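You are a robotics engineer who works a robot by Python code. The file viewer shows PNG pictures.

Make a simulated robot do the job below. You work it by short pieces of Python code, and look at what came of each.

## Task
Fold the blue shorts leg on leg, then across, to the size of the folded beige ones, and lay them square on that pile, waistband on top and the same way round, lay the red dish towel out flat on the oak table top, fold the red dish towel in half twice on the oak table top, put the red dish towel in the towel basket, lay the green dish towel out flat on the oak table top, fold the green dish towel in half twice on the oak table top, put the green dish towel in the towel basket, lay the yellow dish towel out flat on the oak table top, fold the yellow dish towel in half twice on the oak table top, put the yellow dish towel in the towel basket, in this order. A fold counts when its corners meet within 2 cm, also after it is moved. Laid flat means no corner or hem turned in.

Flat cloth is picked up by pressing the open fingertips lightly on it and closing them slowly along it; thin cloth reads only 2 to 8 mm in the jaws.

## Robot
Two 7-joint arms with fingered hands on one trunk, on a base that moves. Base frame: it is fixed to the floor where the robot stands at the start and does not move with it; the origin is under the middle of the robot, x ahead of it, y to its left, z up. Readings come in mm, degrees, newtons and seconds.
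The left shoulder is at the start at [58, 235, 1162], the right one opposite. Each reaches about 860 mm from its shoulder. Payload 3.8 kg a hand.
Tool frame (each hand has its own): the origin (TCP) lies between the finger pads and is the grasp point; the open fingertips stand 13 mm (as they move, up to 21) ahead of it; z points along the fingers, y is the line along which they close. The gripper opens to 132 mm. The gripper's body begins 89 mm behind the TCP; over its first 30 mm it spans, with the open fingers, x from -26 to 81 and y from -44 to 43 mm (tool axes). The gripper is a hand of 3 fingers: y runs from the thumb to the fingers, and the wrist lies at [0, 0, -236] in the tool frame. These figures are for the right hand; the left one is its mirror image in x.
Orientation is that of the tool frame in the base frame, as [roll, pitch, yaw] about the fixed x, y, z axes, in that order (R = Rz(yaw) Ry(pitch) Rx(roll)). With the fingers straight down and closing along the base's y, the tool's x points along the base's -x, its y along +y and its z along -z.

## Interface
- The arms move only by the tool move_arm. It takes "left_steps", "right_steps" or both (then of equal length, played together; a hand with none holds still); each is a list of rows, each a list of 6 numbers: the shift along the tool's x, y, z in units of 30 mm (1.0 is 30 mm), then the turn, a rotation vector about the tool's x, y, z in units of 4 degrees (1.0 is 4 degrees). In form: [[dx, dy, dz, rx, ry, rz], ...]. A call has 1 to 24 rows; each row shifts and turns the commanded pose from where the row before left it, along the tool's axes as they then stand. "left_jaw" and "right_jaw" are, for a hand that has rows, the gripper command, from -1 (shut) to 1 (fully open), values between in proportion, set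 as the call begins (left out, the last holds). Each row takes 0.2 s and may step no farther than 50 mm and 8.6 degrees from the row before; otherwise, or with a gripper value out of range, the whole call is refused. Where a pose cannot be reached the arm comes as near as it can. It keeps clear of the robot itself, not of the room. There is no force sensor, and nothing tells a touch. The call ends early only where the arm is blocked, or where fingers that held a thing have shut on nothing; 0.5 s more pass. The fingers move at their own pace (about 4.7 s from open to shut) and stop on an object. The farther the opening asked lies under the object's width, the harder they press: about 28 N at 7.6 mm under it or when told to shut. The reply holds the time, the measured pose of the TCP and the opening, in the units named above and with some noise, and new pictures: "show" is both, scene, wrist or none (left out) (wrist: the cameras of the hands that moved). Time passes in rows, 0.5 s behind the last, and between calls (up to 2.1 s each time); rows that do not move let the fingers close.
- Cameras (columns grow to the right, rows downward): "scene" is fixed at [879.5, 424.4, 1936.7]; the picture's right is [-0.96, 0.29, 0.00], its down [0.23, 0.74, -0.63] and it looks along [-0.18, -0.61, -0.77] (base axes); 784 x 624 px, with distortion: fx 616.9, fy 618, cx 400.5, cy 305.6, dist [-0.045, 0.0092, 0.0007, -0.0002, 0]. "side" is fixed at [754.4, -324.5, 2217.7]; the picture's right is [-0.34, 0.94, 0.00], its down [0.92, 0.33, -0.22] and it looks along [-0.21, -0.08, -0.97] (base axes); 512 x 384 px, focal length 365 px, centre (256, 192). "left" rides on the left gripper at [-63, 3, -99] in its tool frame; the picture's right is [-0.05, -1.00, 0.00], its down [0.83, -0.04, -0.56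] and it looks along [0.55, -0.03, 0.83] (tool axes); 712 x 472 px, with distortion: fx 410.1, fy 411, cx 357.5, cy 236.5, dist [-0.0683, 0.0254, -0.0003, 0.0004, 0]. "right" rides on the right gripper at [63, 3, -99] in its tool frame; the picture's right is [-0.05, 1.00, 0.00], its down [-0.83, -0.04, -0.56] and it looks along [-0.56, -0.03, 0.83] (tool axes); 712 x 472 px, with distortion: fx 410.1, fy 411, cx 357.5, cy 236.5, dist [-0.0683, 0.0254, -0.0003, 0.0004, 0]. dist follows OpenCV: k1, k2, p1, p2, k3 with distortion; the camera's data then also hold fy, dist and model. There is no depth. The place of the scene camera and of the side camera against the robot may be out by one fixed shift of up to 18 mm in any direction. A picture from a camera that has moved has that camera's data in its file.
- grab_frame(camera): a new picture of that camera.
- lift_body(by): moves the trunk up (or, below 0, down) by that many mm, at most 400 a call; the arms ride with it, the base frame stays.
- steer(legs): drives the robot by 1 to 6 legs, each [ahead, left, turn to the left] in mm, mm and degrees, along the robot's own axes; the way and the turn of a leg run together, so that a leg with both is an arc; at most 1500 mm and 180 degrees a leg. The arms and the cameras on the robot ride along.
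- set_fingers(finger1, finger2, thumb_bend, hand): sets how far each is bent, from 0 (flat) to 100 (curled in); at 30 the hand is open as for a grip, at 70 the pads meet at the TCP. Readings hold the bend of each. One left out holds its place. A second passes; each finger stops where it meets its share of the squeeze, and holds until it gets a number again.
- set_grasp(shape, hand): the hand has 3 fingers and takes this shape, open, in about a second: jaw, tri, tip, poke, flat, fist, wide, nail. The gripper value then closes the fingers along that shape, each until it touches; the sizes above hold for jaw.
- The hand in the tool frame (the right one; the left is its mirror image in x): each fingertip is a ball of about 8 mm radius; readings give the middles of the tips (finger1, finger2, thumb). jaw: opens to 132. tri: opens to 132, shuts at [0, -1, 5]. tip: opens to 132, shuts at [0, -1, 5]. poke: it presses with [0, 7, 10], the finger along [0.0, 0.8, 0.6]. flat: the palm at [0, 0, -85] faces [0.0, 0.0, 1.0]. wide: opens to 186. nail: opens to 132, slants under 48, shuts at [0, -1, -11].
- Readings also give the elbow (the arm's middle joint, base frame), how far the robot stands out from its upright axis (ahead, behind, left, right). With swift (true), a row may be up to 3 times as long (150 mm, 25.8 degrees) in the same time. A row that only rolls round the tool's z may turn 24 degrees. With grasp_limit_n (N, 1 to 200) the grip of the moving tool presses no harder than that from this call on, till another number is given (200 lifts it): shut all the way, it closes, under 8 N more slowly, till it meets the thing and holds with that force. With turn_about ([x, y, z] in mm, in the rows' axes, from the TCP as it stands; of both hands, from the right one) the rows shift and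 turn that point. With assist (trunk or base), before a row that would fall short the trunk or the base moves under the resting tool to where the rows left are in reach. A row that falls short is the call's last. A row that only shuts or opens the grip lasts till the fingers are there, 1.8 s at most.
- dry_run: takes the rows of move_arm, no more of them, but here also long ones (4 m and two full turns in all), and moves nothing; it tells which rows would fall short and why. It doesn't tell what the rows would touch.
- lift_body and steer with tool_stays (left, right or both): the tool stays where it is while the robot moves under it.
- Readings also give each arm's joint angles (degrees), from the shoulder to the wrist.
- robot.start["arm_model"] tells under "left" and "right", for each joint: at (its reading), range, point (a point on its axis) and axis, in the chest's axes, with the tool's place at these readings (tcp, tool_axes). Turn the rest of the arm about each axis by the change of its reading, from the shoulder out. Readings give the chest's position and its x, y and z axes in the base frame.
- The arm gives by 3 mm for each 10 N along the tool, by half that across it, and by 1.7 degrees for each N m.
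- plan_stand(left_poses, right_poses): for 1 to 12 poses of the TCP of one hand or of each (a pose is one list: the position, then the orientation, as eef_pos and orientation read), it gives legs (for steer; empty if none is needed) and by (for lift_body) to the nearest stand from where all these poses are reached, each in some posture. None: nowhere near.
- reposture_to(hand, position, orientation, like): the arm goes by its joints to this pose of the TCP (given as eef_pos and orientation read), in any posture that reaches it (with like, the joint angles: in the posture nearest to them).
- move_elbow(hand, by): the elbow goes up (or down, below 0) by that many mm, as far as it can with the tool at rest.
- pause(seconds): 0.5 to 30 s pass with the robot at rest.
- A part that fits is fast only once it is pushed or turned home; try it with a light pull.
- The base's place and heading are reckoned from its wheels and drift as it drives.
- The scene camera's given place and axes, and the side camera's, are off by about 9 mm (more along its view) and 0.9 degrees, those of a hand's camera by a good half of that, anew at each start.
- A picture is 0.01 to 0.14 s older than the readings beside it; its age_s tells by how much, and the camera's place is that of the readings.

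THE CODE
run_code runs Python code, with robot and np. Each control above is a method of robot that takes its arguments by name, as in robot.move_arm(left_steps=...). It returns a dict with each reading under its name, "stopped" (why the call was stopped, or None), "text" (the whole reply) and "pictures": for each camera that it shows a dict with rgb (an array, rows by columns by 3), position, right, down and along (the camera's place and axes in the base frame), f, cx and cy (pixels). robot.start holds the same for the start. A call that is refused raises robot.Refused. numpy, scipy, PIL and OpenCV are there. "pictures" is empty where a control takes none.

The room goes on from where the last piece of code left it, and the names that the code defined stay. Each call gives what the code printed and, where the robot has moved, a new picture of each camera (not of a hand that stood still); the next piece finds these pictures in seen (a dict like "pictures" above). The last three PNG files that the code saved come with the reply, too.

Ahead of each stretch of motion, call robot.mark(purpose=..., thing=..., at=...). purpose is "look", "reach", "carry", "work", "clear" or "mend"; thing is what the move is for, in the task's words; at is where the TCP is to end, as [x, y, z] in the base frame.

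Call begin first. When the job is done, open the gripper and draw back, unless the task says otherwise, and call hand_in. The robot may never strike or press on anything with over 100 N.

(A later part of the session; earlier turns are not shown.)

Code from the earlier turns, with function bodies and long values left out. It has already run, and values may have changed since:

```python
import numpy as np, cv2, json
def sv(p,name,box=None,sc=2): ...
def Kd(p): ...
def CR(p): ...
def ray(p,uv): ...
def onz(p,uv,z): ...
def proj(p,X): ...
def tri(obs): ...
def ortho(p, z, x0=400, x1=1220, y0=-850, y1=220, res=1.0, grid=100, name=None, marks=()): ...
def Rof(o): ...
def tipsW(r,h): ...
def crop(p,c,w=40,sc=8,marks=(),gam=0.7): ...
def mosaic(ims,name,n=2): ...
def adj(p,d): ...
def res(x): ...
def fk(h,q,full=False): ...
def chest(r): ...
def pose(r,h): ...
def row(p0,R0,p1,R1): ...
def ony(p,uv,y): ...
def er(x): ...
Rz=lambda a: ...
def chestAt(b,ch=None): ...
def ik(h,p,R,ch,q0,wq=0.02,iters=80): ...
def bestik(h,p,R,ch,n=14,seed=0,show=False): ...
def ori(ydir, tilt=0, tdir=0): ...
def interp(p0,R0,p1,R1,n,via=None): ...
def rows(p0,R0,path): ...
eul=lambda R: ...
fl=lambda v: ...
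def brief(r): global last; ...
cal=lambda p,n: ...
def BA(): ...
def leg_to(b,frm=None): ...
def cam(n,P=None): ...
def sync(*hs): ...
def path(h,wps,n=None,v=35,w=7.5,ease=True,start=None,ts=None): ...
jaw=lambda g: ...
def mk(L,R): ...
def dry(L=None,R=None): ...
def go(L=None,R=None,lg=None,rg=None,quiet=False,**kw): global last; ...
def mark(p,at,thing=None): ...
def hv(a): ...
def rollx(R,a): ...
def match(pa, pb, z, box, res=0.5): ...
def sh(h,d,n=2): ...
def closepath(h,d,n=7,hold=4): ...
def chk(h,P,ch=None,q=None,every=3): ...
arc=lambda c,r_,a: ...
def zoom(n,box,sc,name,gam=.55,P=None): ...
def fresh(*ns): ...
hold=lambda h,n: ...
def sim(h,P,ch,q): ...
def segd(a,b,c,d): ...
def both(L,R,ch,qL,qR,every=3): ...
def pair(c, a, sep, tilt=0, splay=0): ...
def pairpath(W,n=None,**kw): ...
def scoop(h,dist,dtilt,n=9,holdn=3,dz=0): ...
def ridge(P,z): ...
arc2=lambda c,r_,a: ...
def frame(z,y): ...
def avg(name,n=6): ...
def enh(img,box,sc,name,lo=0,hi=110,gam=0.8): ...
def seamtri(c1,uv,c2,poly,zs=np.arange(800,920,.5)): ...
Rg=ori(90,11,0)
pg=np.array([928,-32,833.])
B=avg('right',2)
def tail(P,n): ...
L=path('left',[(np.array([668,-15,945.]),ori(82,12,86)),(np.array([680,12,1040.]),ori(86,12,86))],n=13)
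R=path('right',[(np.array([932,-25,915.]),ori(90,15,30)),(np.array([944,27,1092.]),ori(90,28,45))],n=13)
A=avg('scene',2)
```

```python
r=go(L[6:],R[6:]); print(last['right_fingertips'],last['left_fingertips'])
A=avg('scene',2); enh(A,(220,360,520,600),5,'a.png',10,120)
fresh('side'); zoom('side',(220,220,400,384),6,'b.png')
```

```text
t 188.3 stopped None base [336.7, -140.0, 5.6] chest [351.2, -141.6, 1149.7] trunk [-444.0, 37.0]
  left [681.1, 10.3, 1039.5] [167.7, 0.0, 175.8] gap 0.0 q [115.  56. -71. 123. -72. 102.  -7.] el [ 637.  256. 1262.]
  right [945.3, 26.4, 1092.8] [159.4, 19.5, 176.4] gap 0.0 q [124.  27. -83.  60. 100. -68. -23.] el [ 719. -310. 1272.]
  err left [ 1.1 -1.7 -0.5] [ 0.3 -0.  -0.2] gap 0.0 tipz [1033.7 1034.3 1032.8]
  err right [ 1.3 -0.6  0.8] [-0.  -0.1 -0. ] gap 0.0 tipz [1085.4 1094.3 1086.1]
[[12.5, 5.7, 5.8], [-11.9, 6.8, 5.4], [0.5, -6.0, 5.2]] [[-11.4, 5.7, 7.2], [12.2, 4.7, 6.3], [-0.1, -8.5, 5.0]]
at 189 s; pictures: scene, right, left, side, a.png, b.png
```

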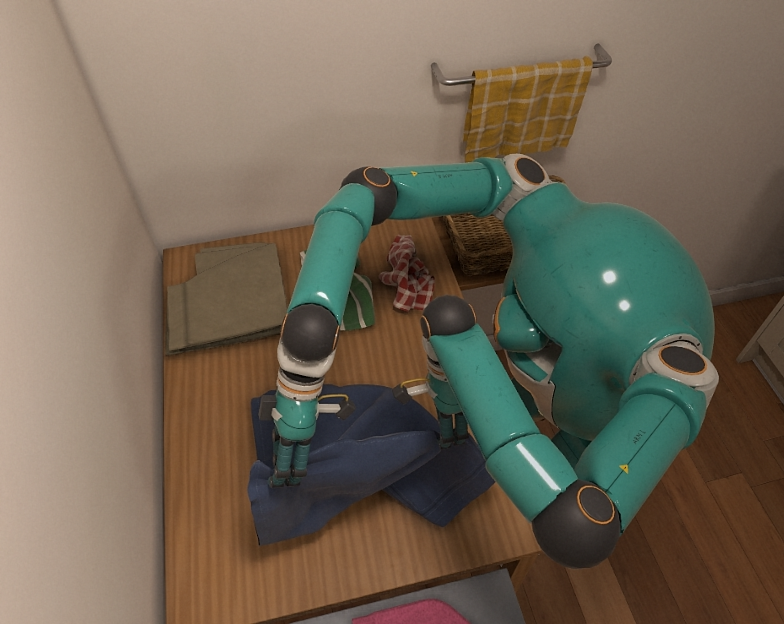

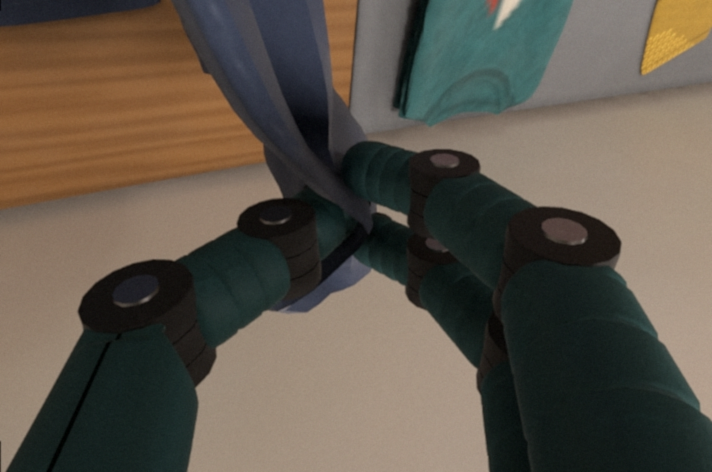

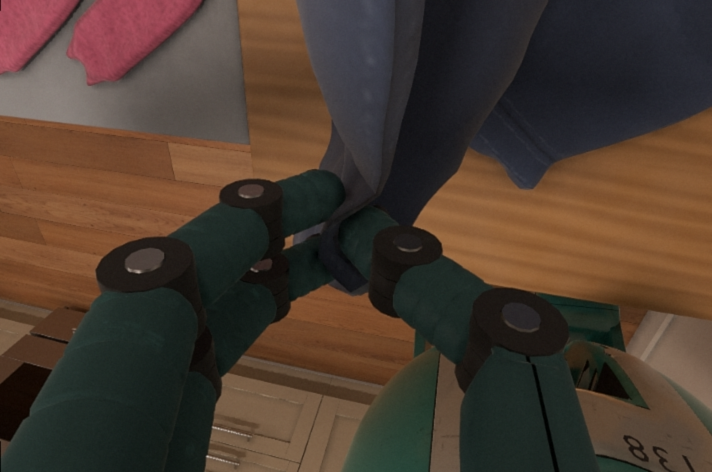

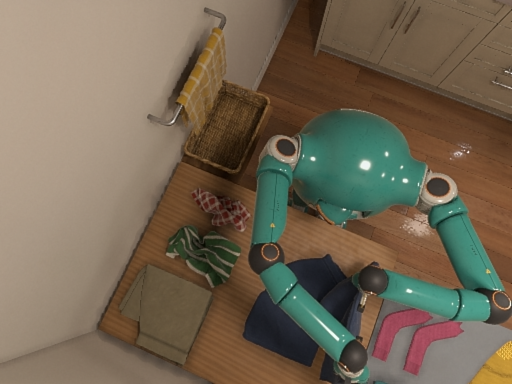

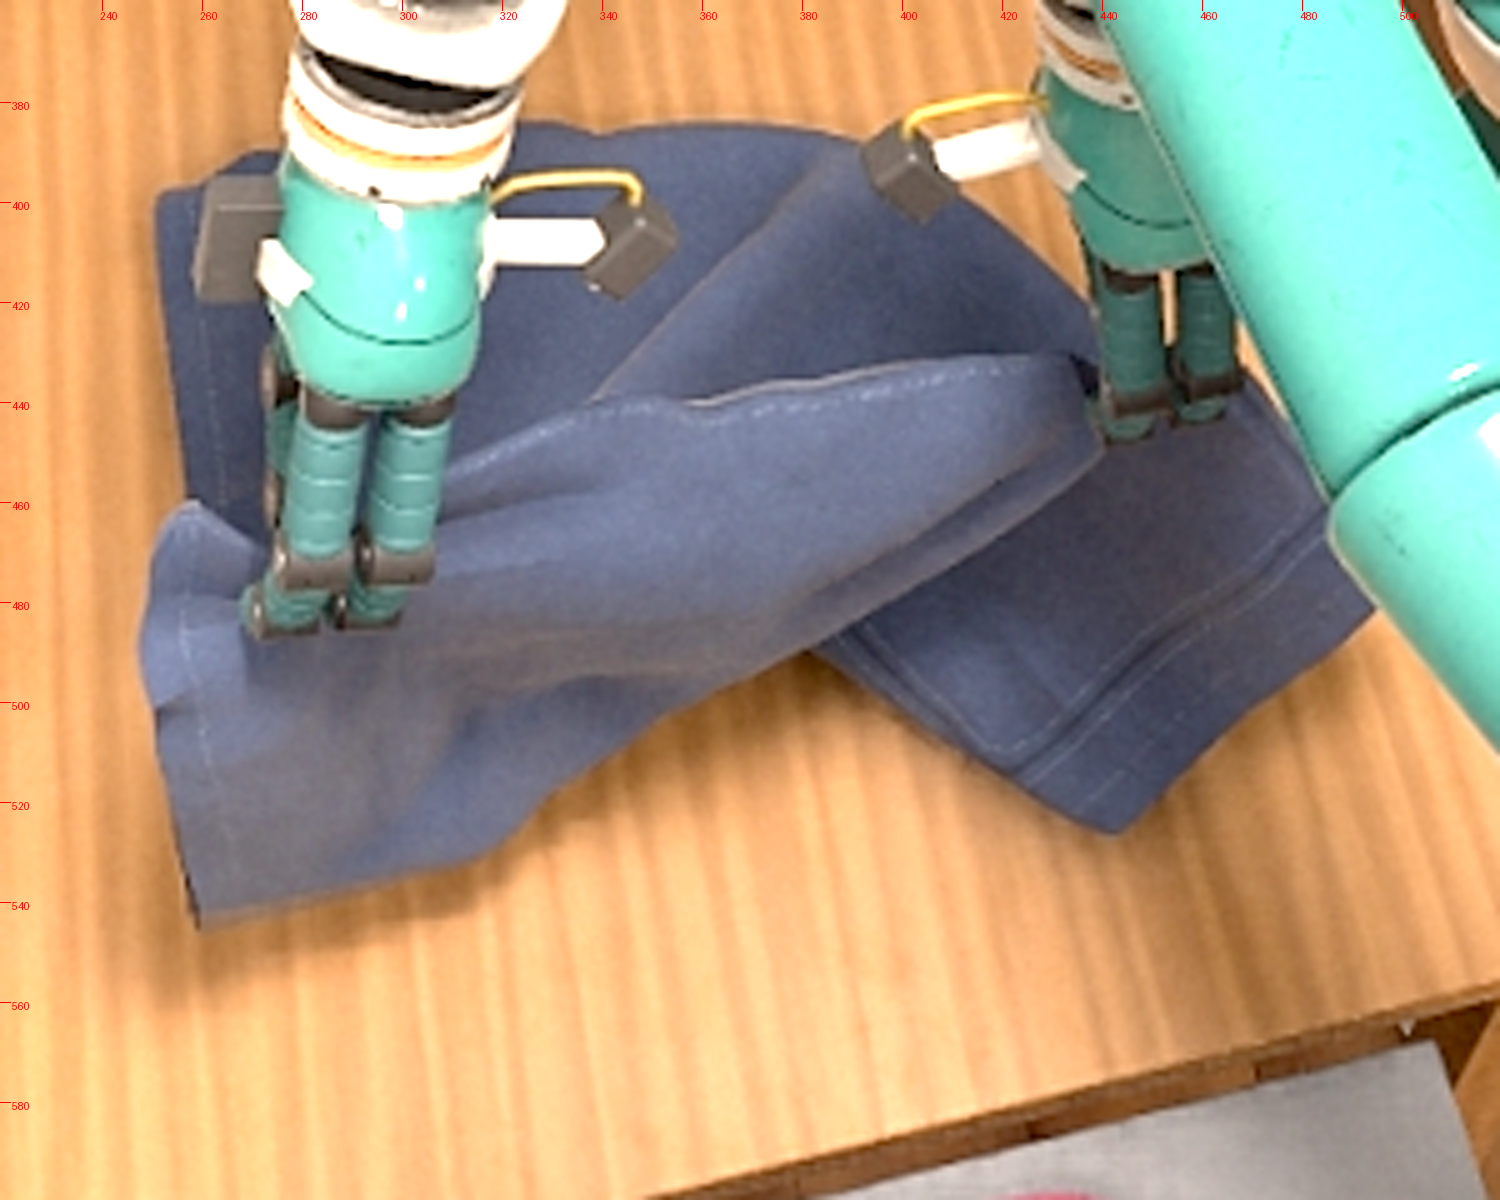

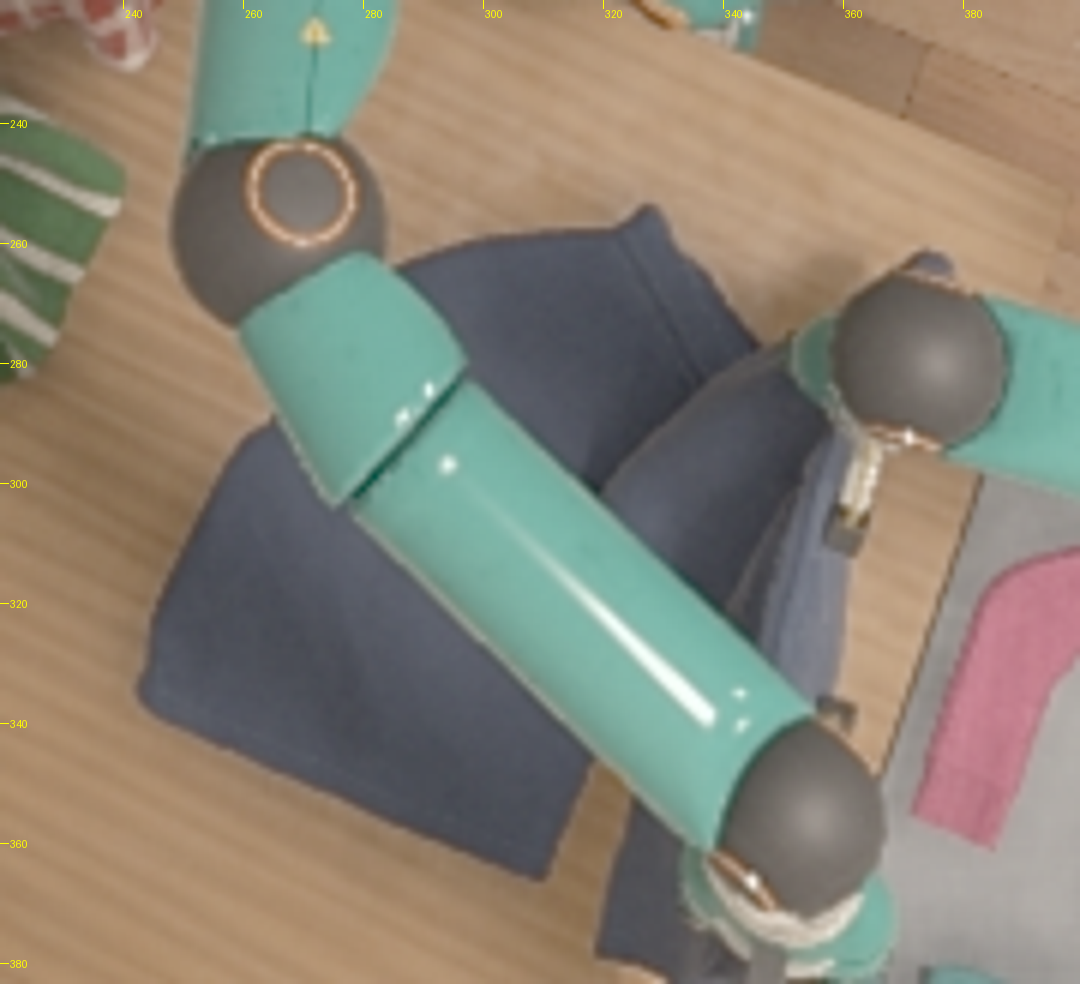

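```python
cs=cam('scene'); sd=cam('side')
print('F inner',tri([(cs,(259.5,545)),(sd,(319,378))]))
print('N inner',np.round(onz(sd,(310,366),803)))
ps=[(251,398),(259,396),(269,390),(300,386),(328,384),(339,386),(360,384),(380,386),(392,389),(415,402),(435,419)]
O=np.array([onz(cs,p,806) for p in ps]); print(np.round(O))
ps=[(242.5,335),(244,325),(250,311),(259,293),(265,289),(286,264),(300,259),(322,258),(327,253.5)]
O=np.array([onz(sd,p,805) for p in ps]); print(np.round(O))
print('waist centre',[np.round(onz(cs,(442,526),z)) for z in (806,830,850)])
```

```text
F inner (array([1016.6,   14.8,  806. ]), [3.93685031845311, 3.9368503184528083])
N inner [995. -27. 803.]
[[ 985. -290.  806.]
 [ 968. -290.  806.]
 [ 945. -299.  806.]
 [ 881. -290.  806.]
 [ 823. -279.  806.]
 [ 802. -268.  806.]
 [ 758. -260.  806.]
 [ 719. -243.  806.]
 [ 697. -229.  806.]
 [ 659. -186.  806.]
 [ 632. -137.  806.]]
[[ 979. -290.  805.]
 [ 945. -296.  805.]
 [ 892. -293.  805.]
 [ 821. -284.  805.]
 [ 800. -267.  805.]
 [ 687. -224.  805.]
 [ 651. -180.  805.]
 [ 619. -103.  805.]
 [ 596.  -90.  805.]]
waist centre [array([689.,  74., 806.]), array([693.,  82., 830.]), array([697.,  88., 850.])]
at 189 s; pictures: none, as the robot has not moved
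```

```python
mark('work',[936,-240,935])
def arcp(c,r,a): return np.array([c[0],c[1]-r*np.sin(np.radians(a)),c[2]+r*np.cos(np.radians(a))])
cRr=(933,-12,808)
WR=[(np.array([930,-8,1070.]),ori(90,22,40)),(arcp(cRr,262,20),ori(90,14,0)),(arcp(cRr,262,42),ori(90,15,-50)),(arcp(cRr,262,62),ori(90,20,-70))]
WL=[(np.array([680,-8,1003.]),ori(82,8,86)),(np.array([683,-65,985.]),ori(78,0,86)),(np.array([687,-130,945.]),ori(72,8,-110)),(np.array([690,-172,895.]),ori(66,14,-115))]
ts=[0,.22,.48,.76,1]
L=path('left',WL,n=14); R=path('right',WR,n=14)
print([round(float(np.linalg.norm(a[0]-b[0]))) for a,b in zip(L,R)])
print(dry(L,R))
r=go(L,R); print(last['right_fingertips'],last['left_fingertips'])
A=avg('scene',2); enh(A,(220,340,520,560),5,'a.png',10,120)
fresh('side'); zoom('side',(220,220,400,384),6,'b.png')
```

```text
[264, 257, 259, 261, 262, 262, 262, 261, 260, 259, 258, 257, 256, 256]
every row is in reach
True
t 192.9 stopped None base [336.6, -140.0, 5.6] chest [351.5, -141.5, 1149.2] trunk [-444.0, 37.0]
  left [690.4, -174.0, 894.5] [-166.0, -0.5, 155.8] gap 0.0 q [ 97.  34. -74. 109. -89.  76. -25.] el [ 686.  175. 1133.]
  right [934.0, -244.2, 930.2] [-161.2, 6.7, -178.6] gap 0.0 q [ 116.   41. -101.   75.   95.  -85.  -28.] el [ 734. -399. 1234.]
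  err left [ 0.4 -2.  -0.5] [ 0.1  0.2 -0.2] gap 0.0 tipz [887.2 887.4 891.7]
  err right [ 1.  -0.9 -0.8] [0.1 0.  0.3] gap 0.0 tipz [921.5 924.3 927.2]
[[12.5, 5.7, 5.8], [-11.9, 6.8, 5.4], [0.5, -6.0, 5.2]] [[-11.2, 5.8, 6.0], [12.2, 4.7, 6.3], [-0.1, -8.5, 5.0]]
at 193 s; pictures: scene, right, left, side, a.png, b.png
```

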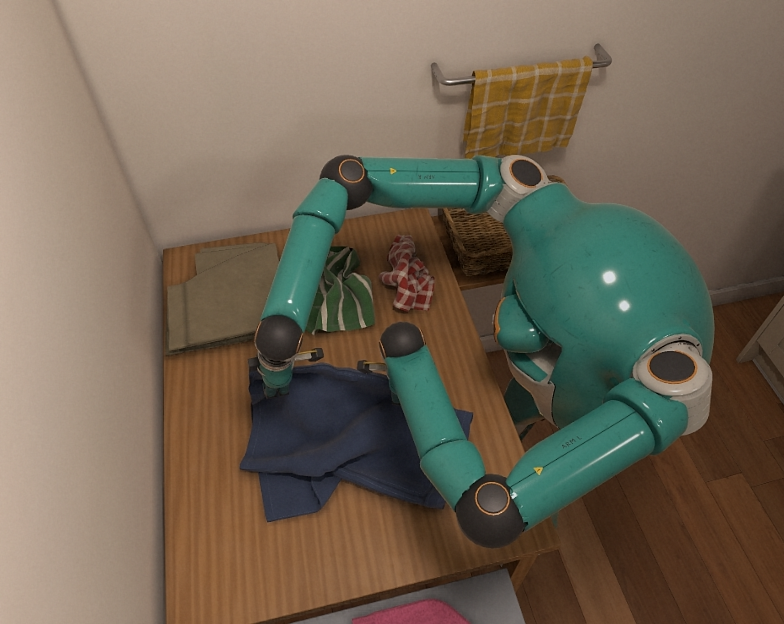

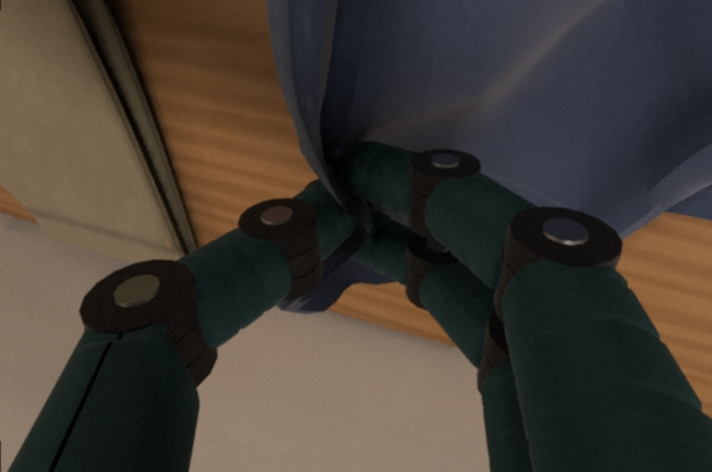

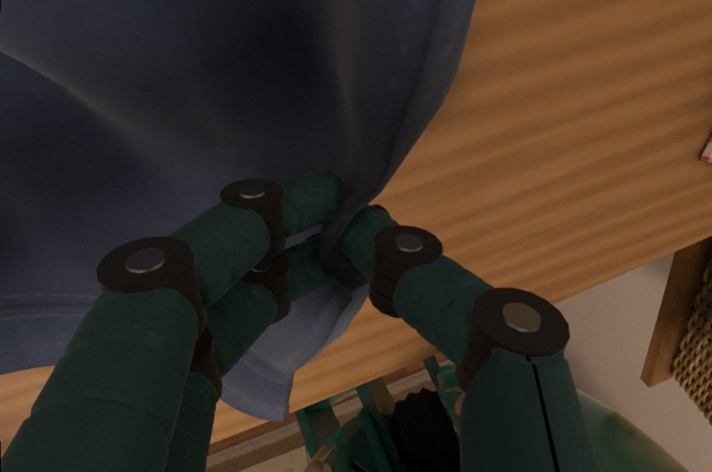

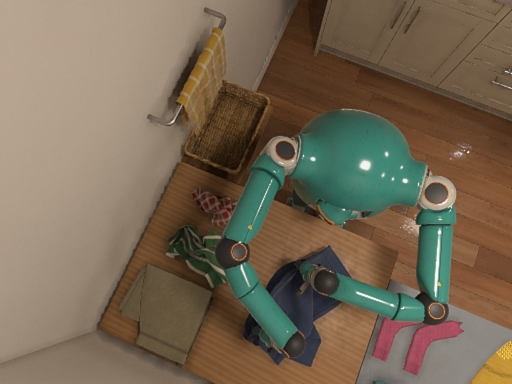

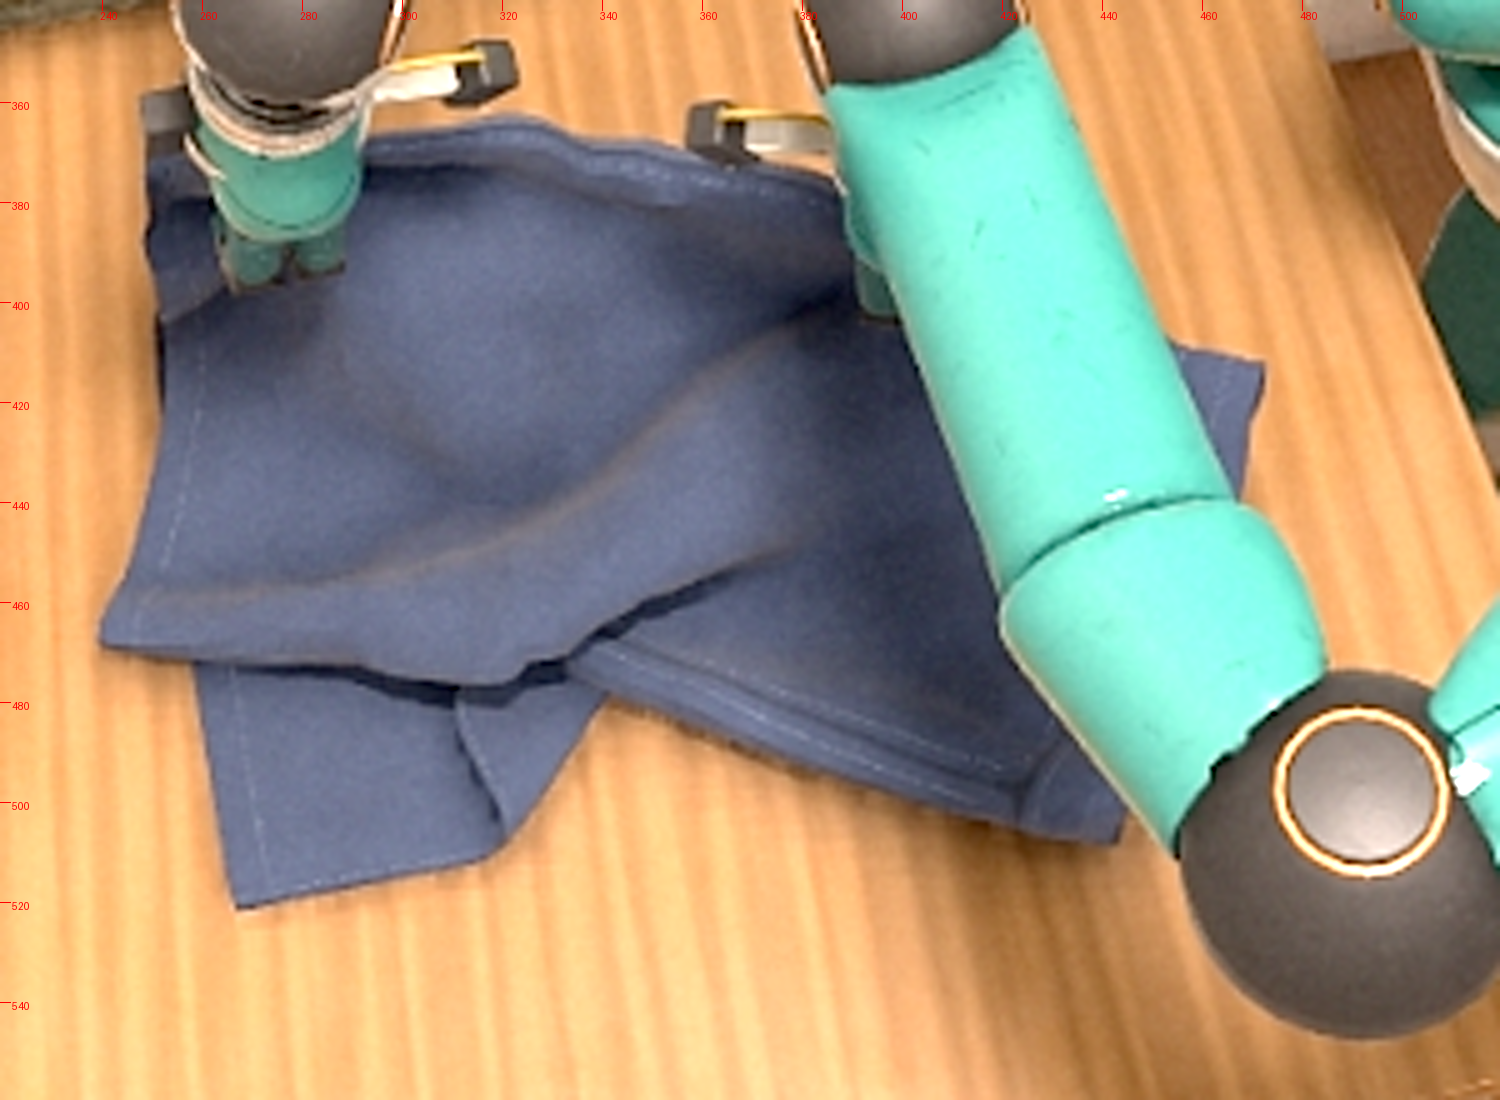

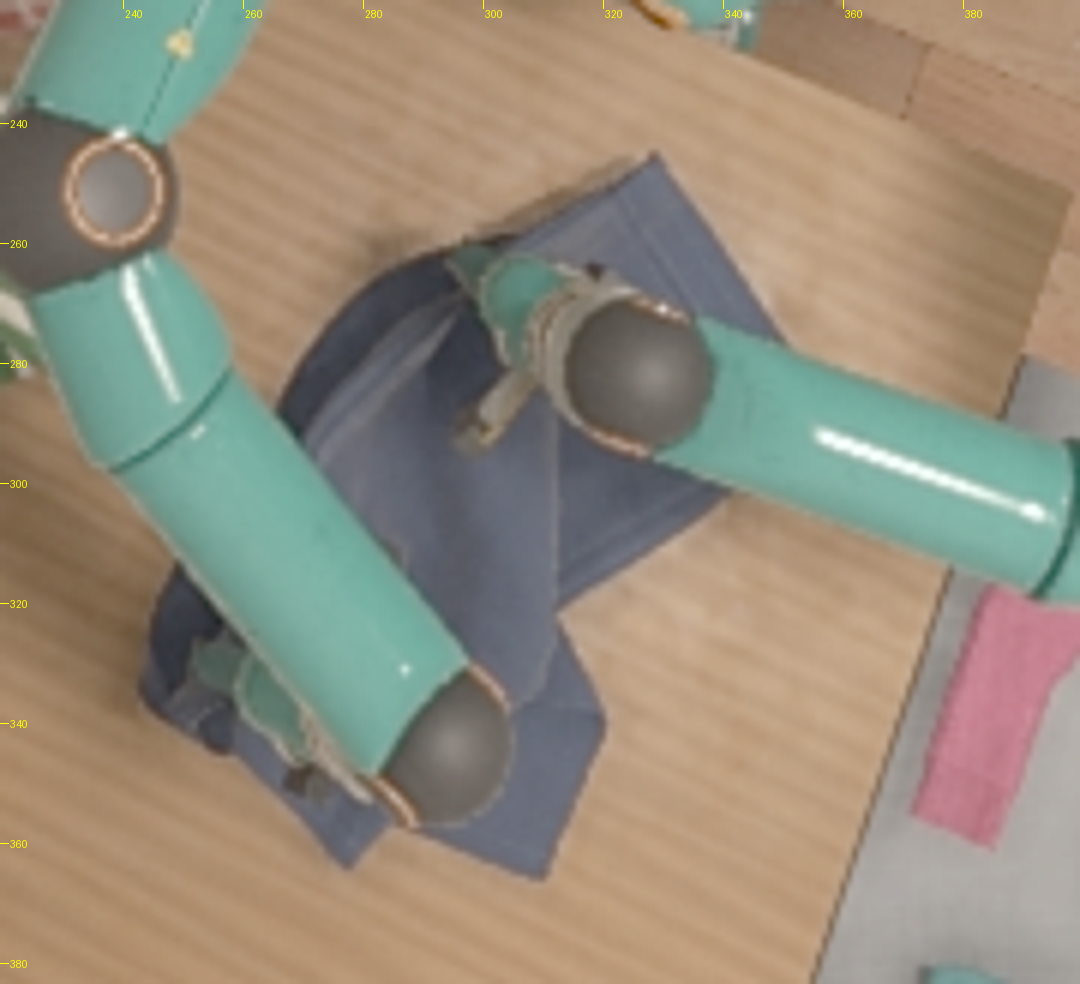

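```python
mark('mend',[932,-12,1055])
WR=[(np.array([933,-130,1015.]),ori(90,12,0)),(np.array([932,-12,1055.]),ori(90,24,50))]
WL=[(np.array([684,-100,955.]),ori(76,4,-110)),(np.array([680,-8,985.]),ori(82,8,86))]
L=path('left',WL,n=10); R=path('right',WR,n=10)
print([round(float(np.linalg.norm(a[0]-b[0]))) for a,b in zip(L,R)])
r=go(L,R); print(last['right_fingertips'],last['left_fingertips'])
A=avg('scene',2); enh(A,(220,360,520,580),5,'a.png',10,120)
S=avg('side',2); enh(S,(220,220,400,384),6,'b.png',10,160)
```

```text
[256, 256, 257, 257, 258, 259, 260, 260, 261, 262]
t 195.7 stopped None base [336.7, -140.0, 5.6] chest [352.1, -141.6, 1148.4] trunk [-444.0, 37.0]
  left [680.9, -10.0, 984.6] [171.9, -1.0, 171.7] gap 0.0 q [109.  53. -73. 125. -79.  95.  -9.] el [ 649.  254. 1227.]
  right [932.6, -12.5, 1054.8] [161.1, 15.0, 177.5] gap 0.0 q [121.  33. -84.  69. 101. -67. -22.] el [ 728. -349. 1259.]
  err left [ 0.9 -2.  -0.4] [ 0.2  0.4 -0.3] gap 0.0 tipz [979.3 979.2 978.5]
  err right [ 0.6 -0.5 -0.2] [0.1 0.2 0. ] gap 0.0 tipz [1048.7 1055.1 1048. ]
[[12.5, 5.6, 5.0], [-11.9, 6.8, 5.4], [0.5, -6.0, 5.2]] [[-11.2, 5.8, 6.0], [12.2, 4.7, 6.3], [-0.1, -8.5, 5.0]]
at 197 s; pictures: scene, right, left, side, a.png, b.png
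```

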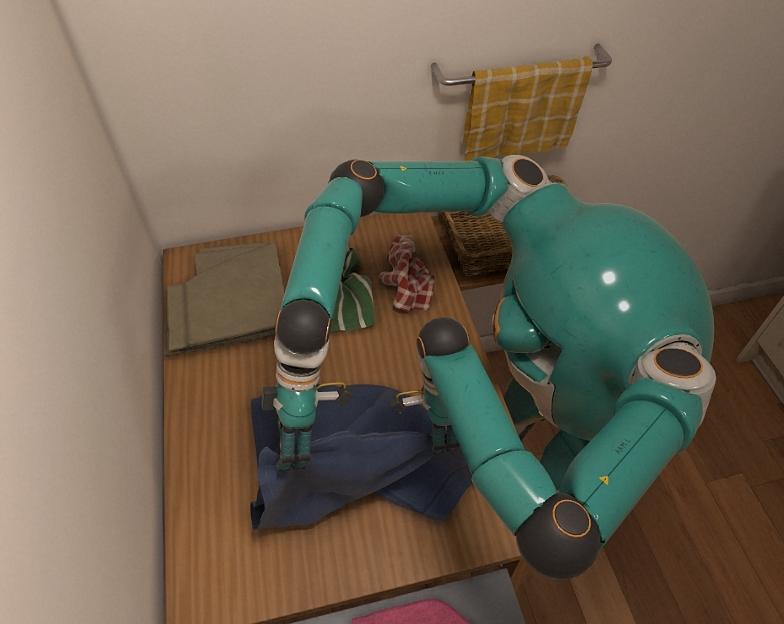

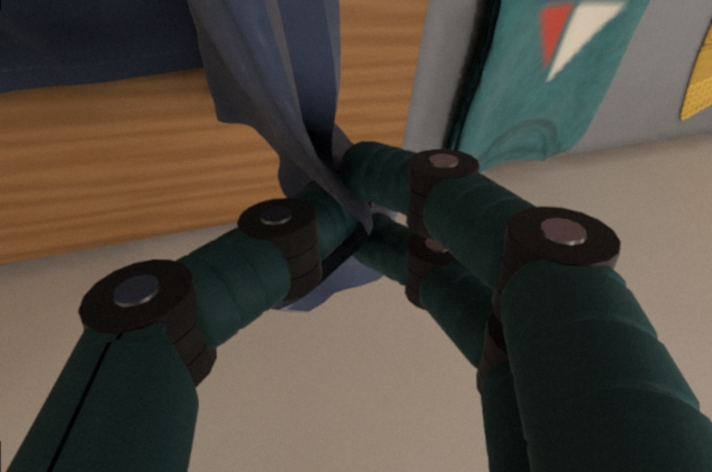

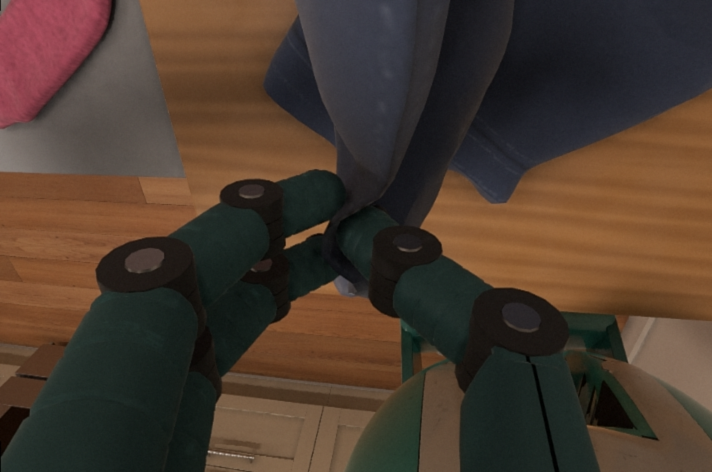

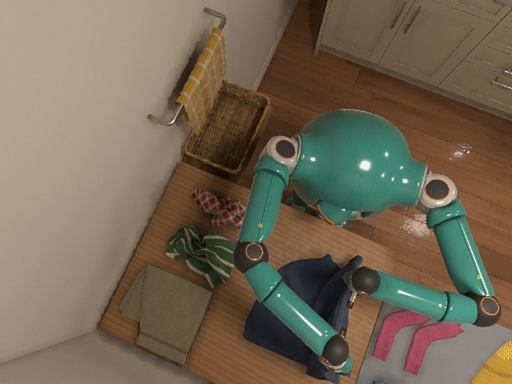

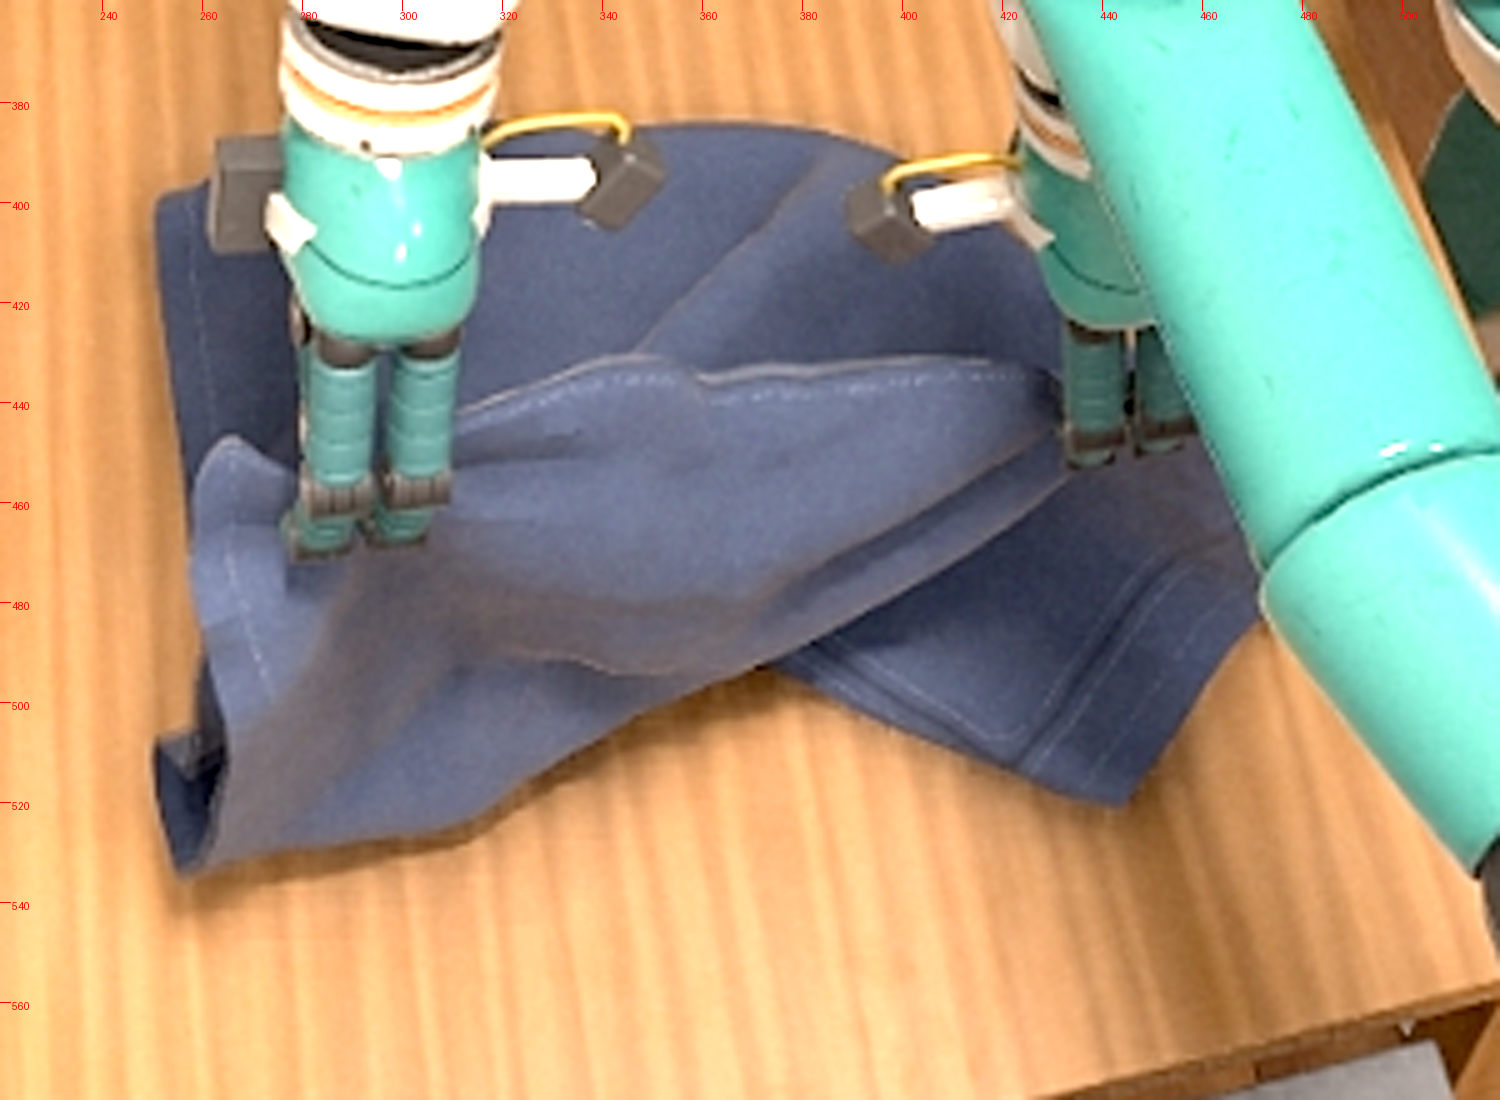

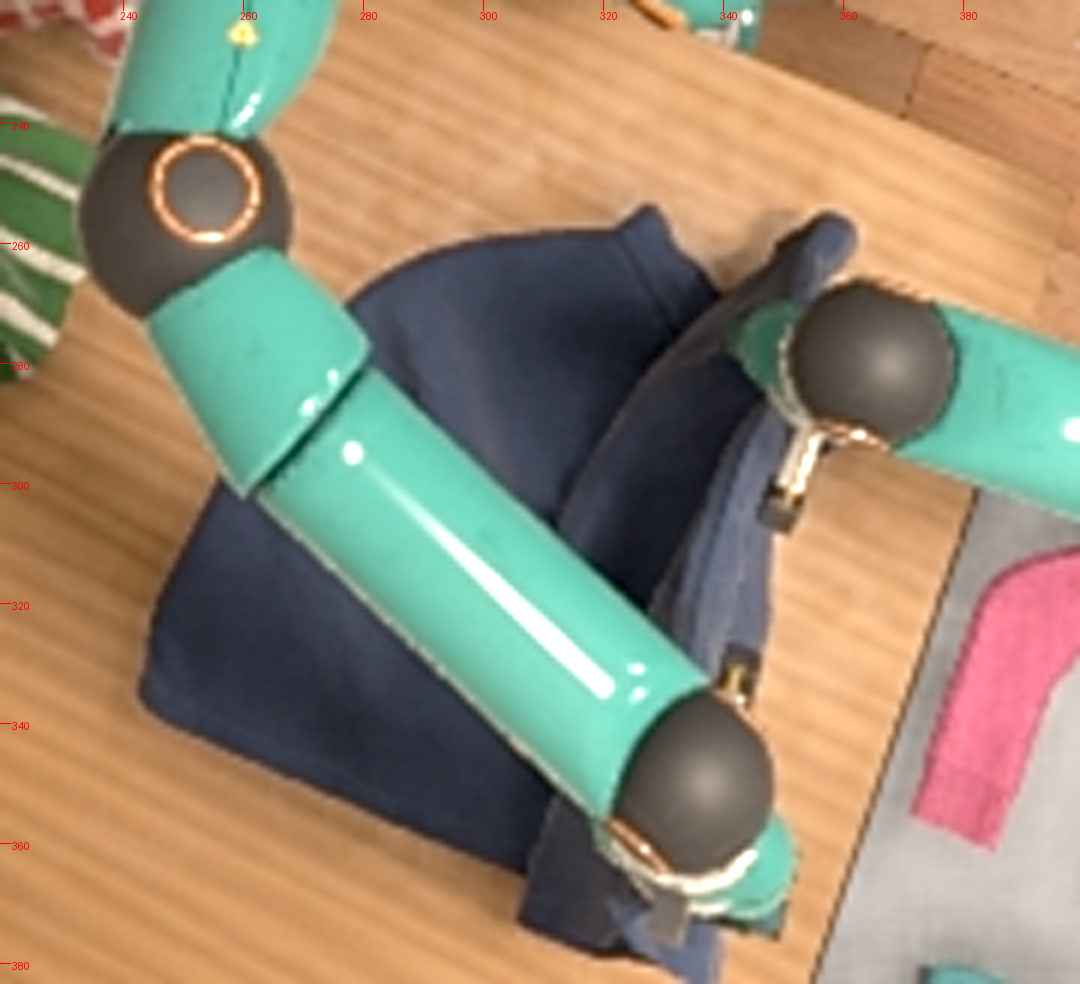

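```python
mark('work',[694,-198,824])
WR=[(np.array([930,-70,1005.]),ori(90,20,50)),(np.array([930,-150,965.]),ori(90,16,50)),(np.array([932,-215,900.]),ori(90,16,70))]
WL=[(np.array([683,-75,955.]),ori(76,2,86)),(np.array([689,-155,905.]),ori(66,4,-110)),(np.array([694,-198,826.]),ori(58,4,-120))]
L=path('left',WL,n=12); R=path('right',WR,n=12)
print([round(float(np.linalg.norm(a[0]-b[0]))) for a,b in zip(L,R)])
print(dry(L,R))
r=go(L,R,quiet=True)
mark('clear',[680,-120,910])
L=hold('left',4)+path('left',[(np.array([690,-195,870.]),ori(62,4,-120)),(np.array([675,-110,915.]),ori(100,0,0))],n=8)
r=go(L,None,lg=52)
A=avg('scene',2); enh(A,(220,340,520,560),5,'a.png',10,120)
S=avg('side',2); enh(S,(220,220,400,384),6,'b.png',10,160)
```

```text
[260, 256, 254, 252, 251, 250, 249, 248, 248, 248, 249, 250]
every row is in reach
True
  err left [ 0.5 -1.7 -0.6] [ 0.3  0.2 -0. ] gap 0.0 tipz [819.  818.8 821. ]
  err right [ 1.1 -0.7 -0.6] [-0.1 -0.3  0.1] gap 0.0 tipz [894.8 897.1 892.8]
t 203.1 stopped None base [336.6, -140.0, 5.6] chest [350.8, -141.6, 1150.0] trunk [-444.0, 37.0]
  left [674.8, -111.7, 914.5] [179.8, 0.1, -170.1] gap 52.6 q [103.  37. -76. 119. -90.  86.  17.] el [ 684.  186. 1171.]
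  right [933.1, -215.7, 899.6] [165.0, 5.7, 179.4] gap 0.0 q [102.  56. -88.  84. 103. -61. -38.] el [ 717. -495. 1191.]
  err left [-0.2 -1.7 -0.5] [ 0.2 -0.1 -0.1] gap 52.6 tipz [909.6 909.4 910.6]
at 203 s; pictures: scene, right, left, side, a.png, b.png
```

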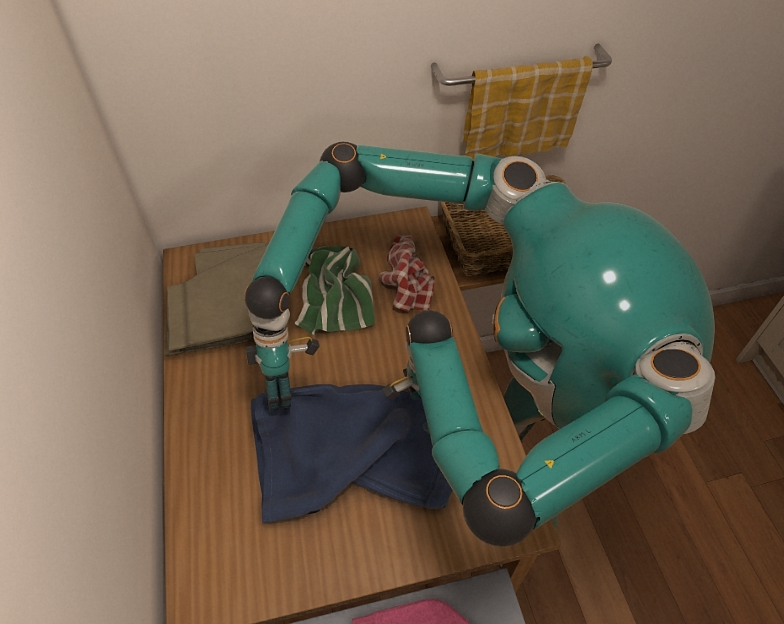

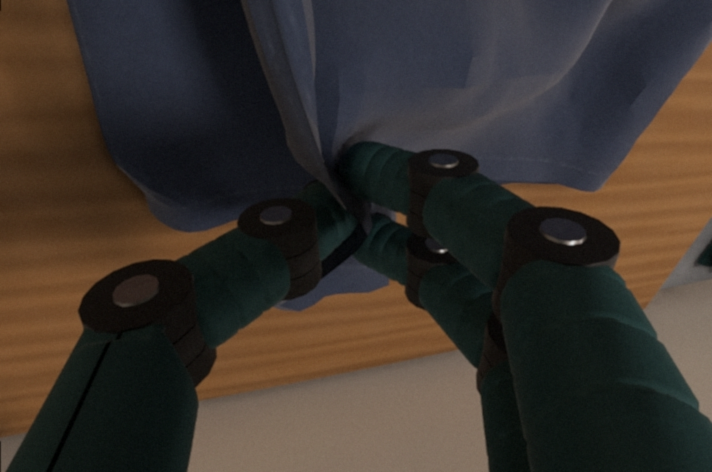

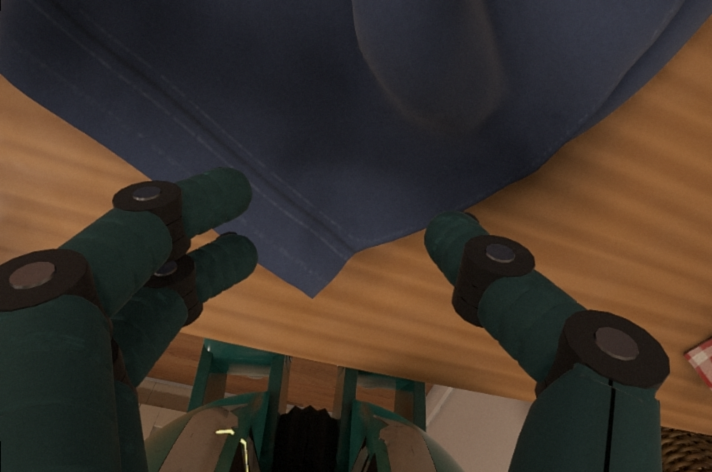

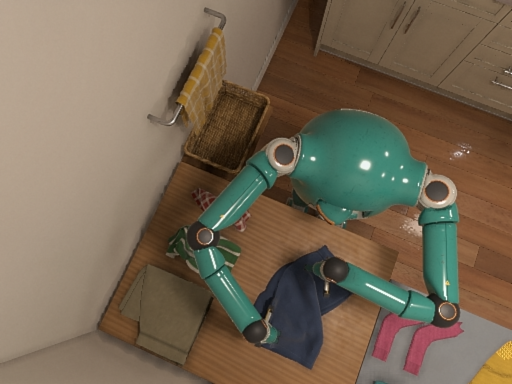

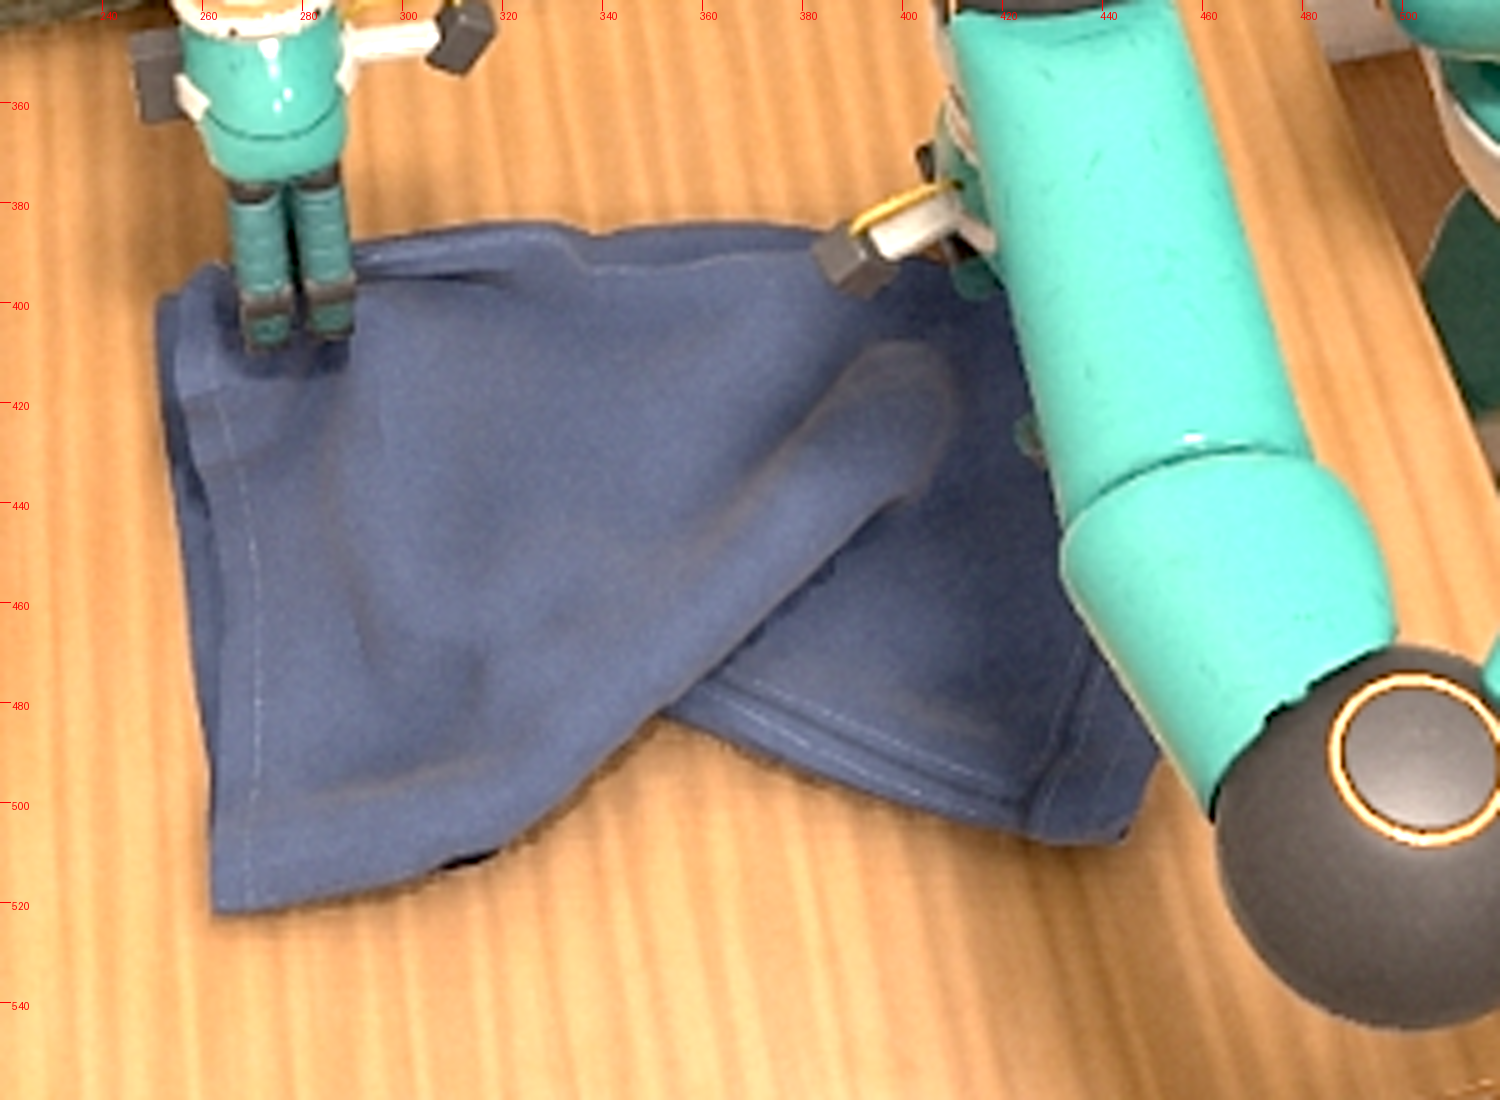

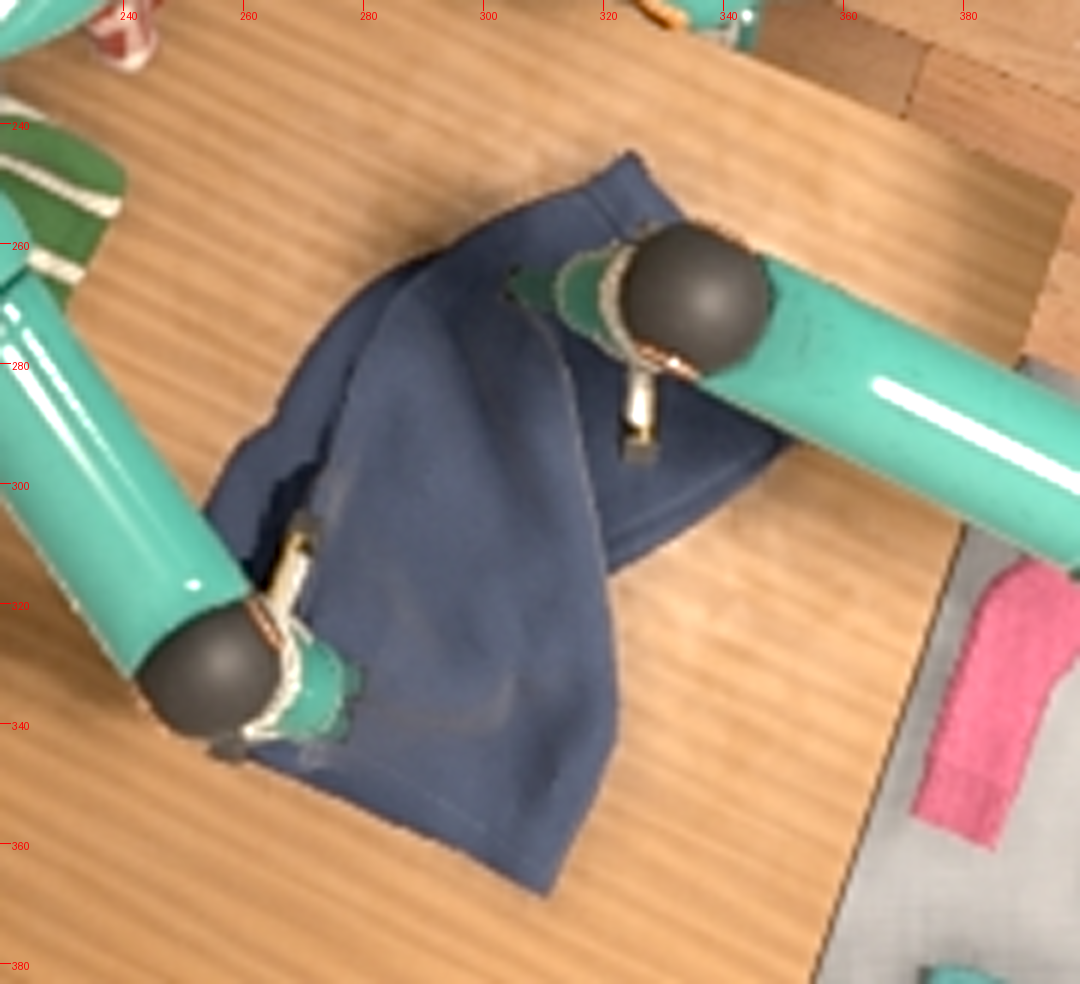

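```python
cs=cam('scene'); sd=cam('side'); cl=cam('left')
print('F waist corner',tri([(cl,(313,297)),(sd,(324.7,244.5))]))
for uv in [(313,297),(215,228),(120,160),(25,95),(0,73)]: print(uv,np.round(onz(cl,uv,811)))
for uv in [(444,508),(425,507),(450,493),(400,501),(352,483)]: print(uv,np.round(onz(cs,uv,808)))
print('inner',np.round(onz(cs,(262,521.5),810)),np.round(onz(sd,(310.5,369),810)))
ch=chest(last); qR=np.array(last['right_joint angles']); qL=np.array(last['left_joint angles'])
for p,R in [((665,15,815),ori(140,0,0)),((560,-30,820),ori(175,0,0)),((560,-30,820),ori(175,15,180)),((545,-35,820),ori(175,20,180)),((545,-35,820),ori(175,20,130))]:
    print(p, ik('left',np.array(p,float),R,ch,qL))
```

```text
F waist corner (array([ 569.8, -112.5,  824.8]), [0.8040753568991724, 0.8040753568991795])
(313, 297) [ 558. -114.  811.]
(215, 228) [598. -48. 811.]
(120, 160) [630.   4. 811.]
(25, 95) [656.  49. 811.]
(0, 73) [664.  59. 811.]
(444, 508) [675.  44. 808.]
(425, 507) [708.  32. 808.]
(450, 493) [655.  20. 808.]
(400, 501) [749.   8. 808.]
(352, 483) [827. -51. 808.]
inner [1001.  -24.  810.] [1002.  -24.  810.]
(665, 15, 815) (array([  86.7,   56.7,  -83.9,  128.6, -105.8,   77.7,   46.9]), 0.01810308752357677, array([ 620.9,  302.2, 1122.5]))
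(560, -30, 820) (array([  84.3,   45.3,  -85.3,  143.5, -113.2,   87. ,  106.7]), 1.8702579417992207, array([ 645.4,  254.9, 1083.5]))
(560, -30, 820) (array([ 86.6,  47.8, -84.8, 133.2, -94.4,  79.5,  92.5]), 0.03523155947552642, array([ 644.4,  263.5, 1100.8]))
(545, -35, 820) (array([ 86.3,  46.6, -85.2, 131.5, -89.9,  78.6,  91. ]), 0.030220213841164523, array([ 646.7,  258.2, 1096.8]))
(545, -35, 820) (array([ 93. ,  33.6, -90.1, 129.3, -91.6,  89.8, 105.2]), 0.12418439847541526, array([ 679.2,  184. , 1103.1]))
at 203 s; pictures: none, as the robot has not moved
```

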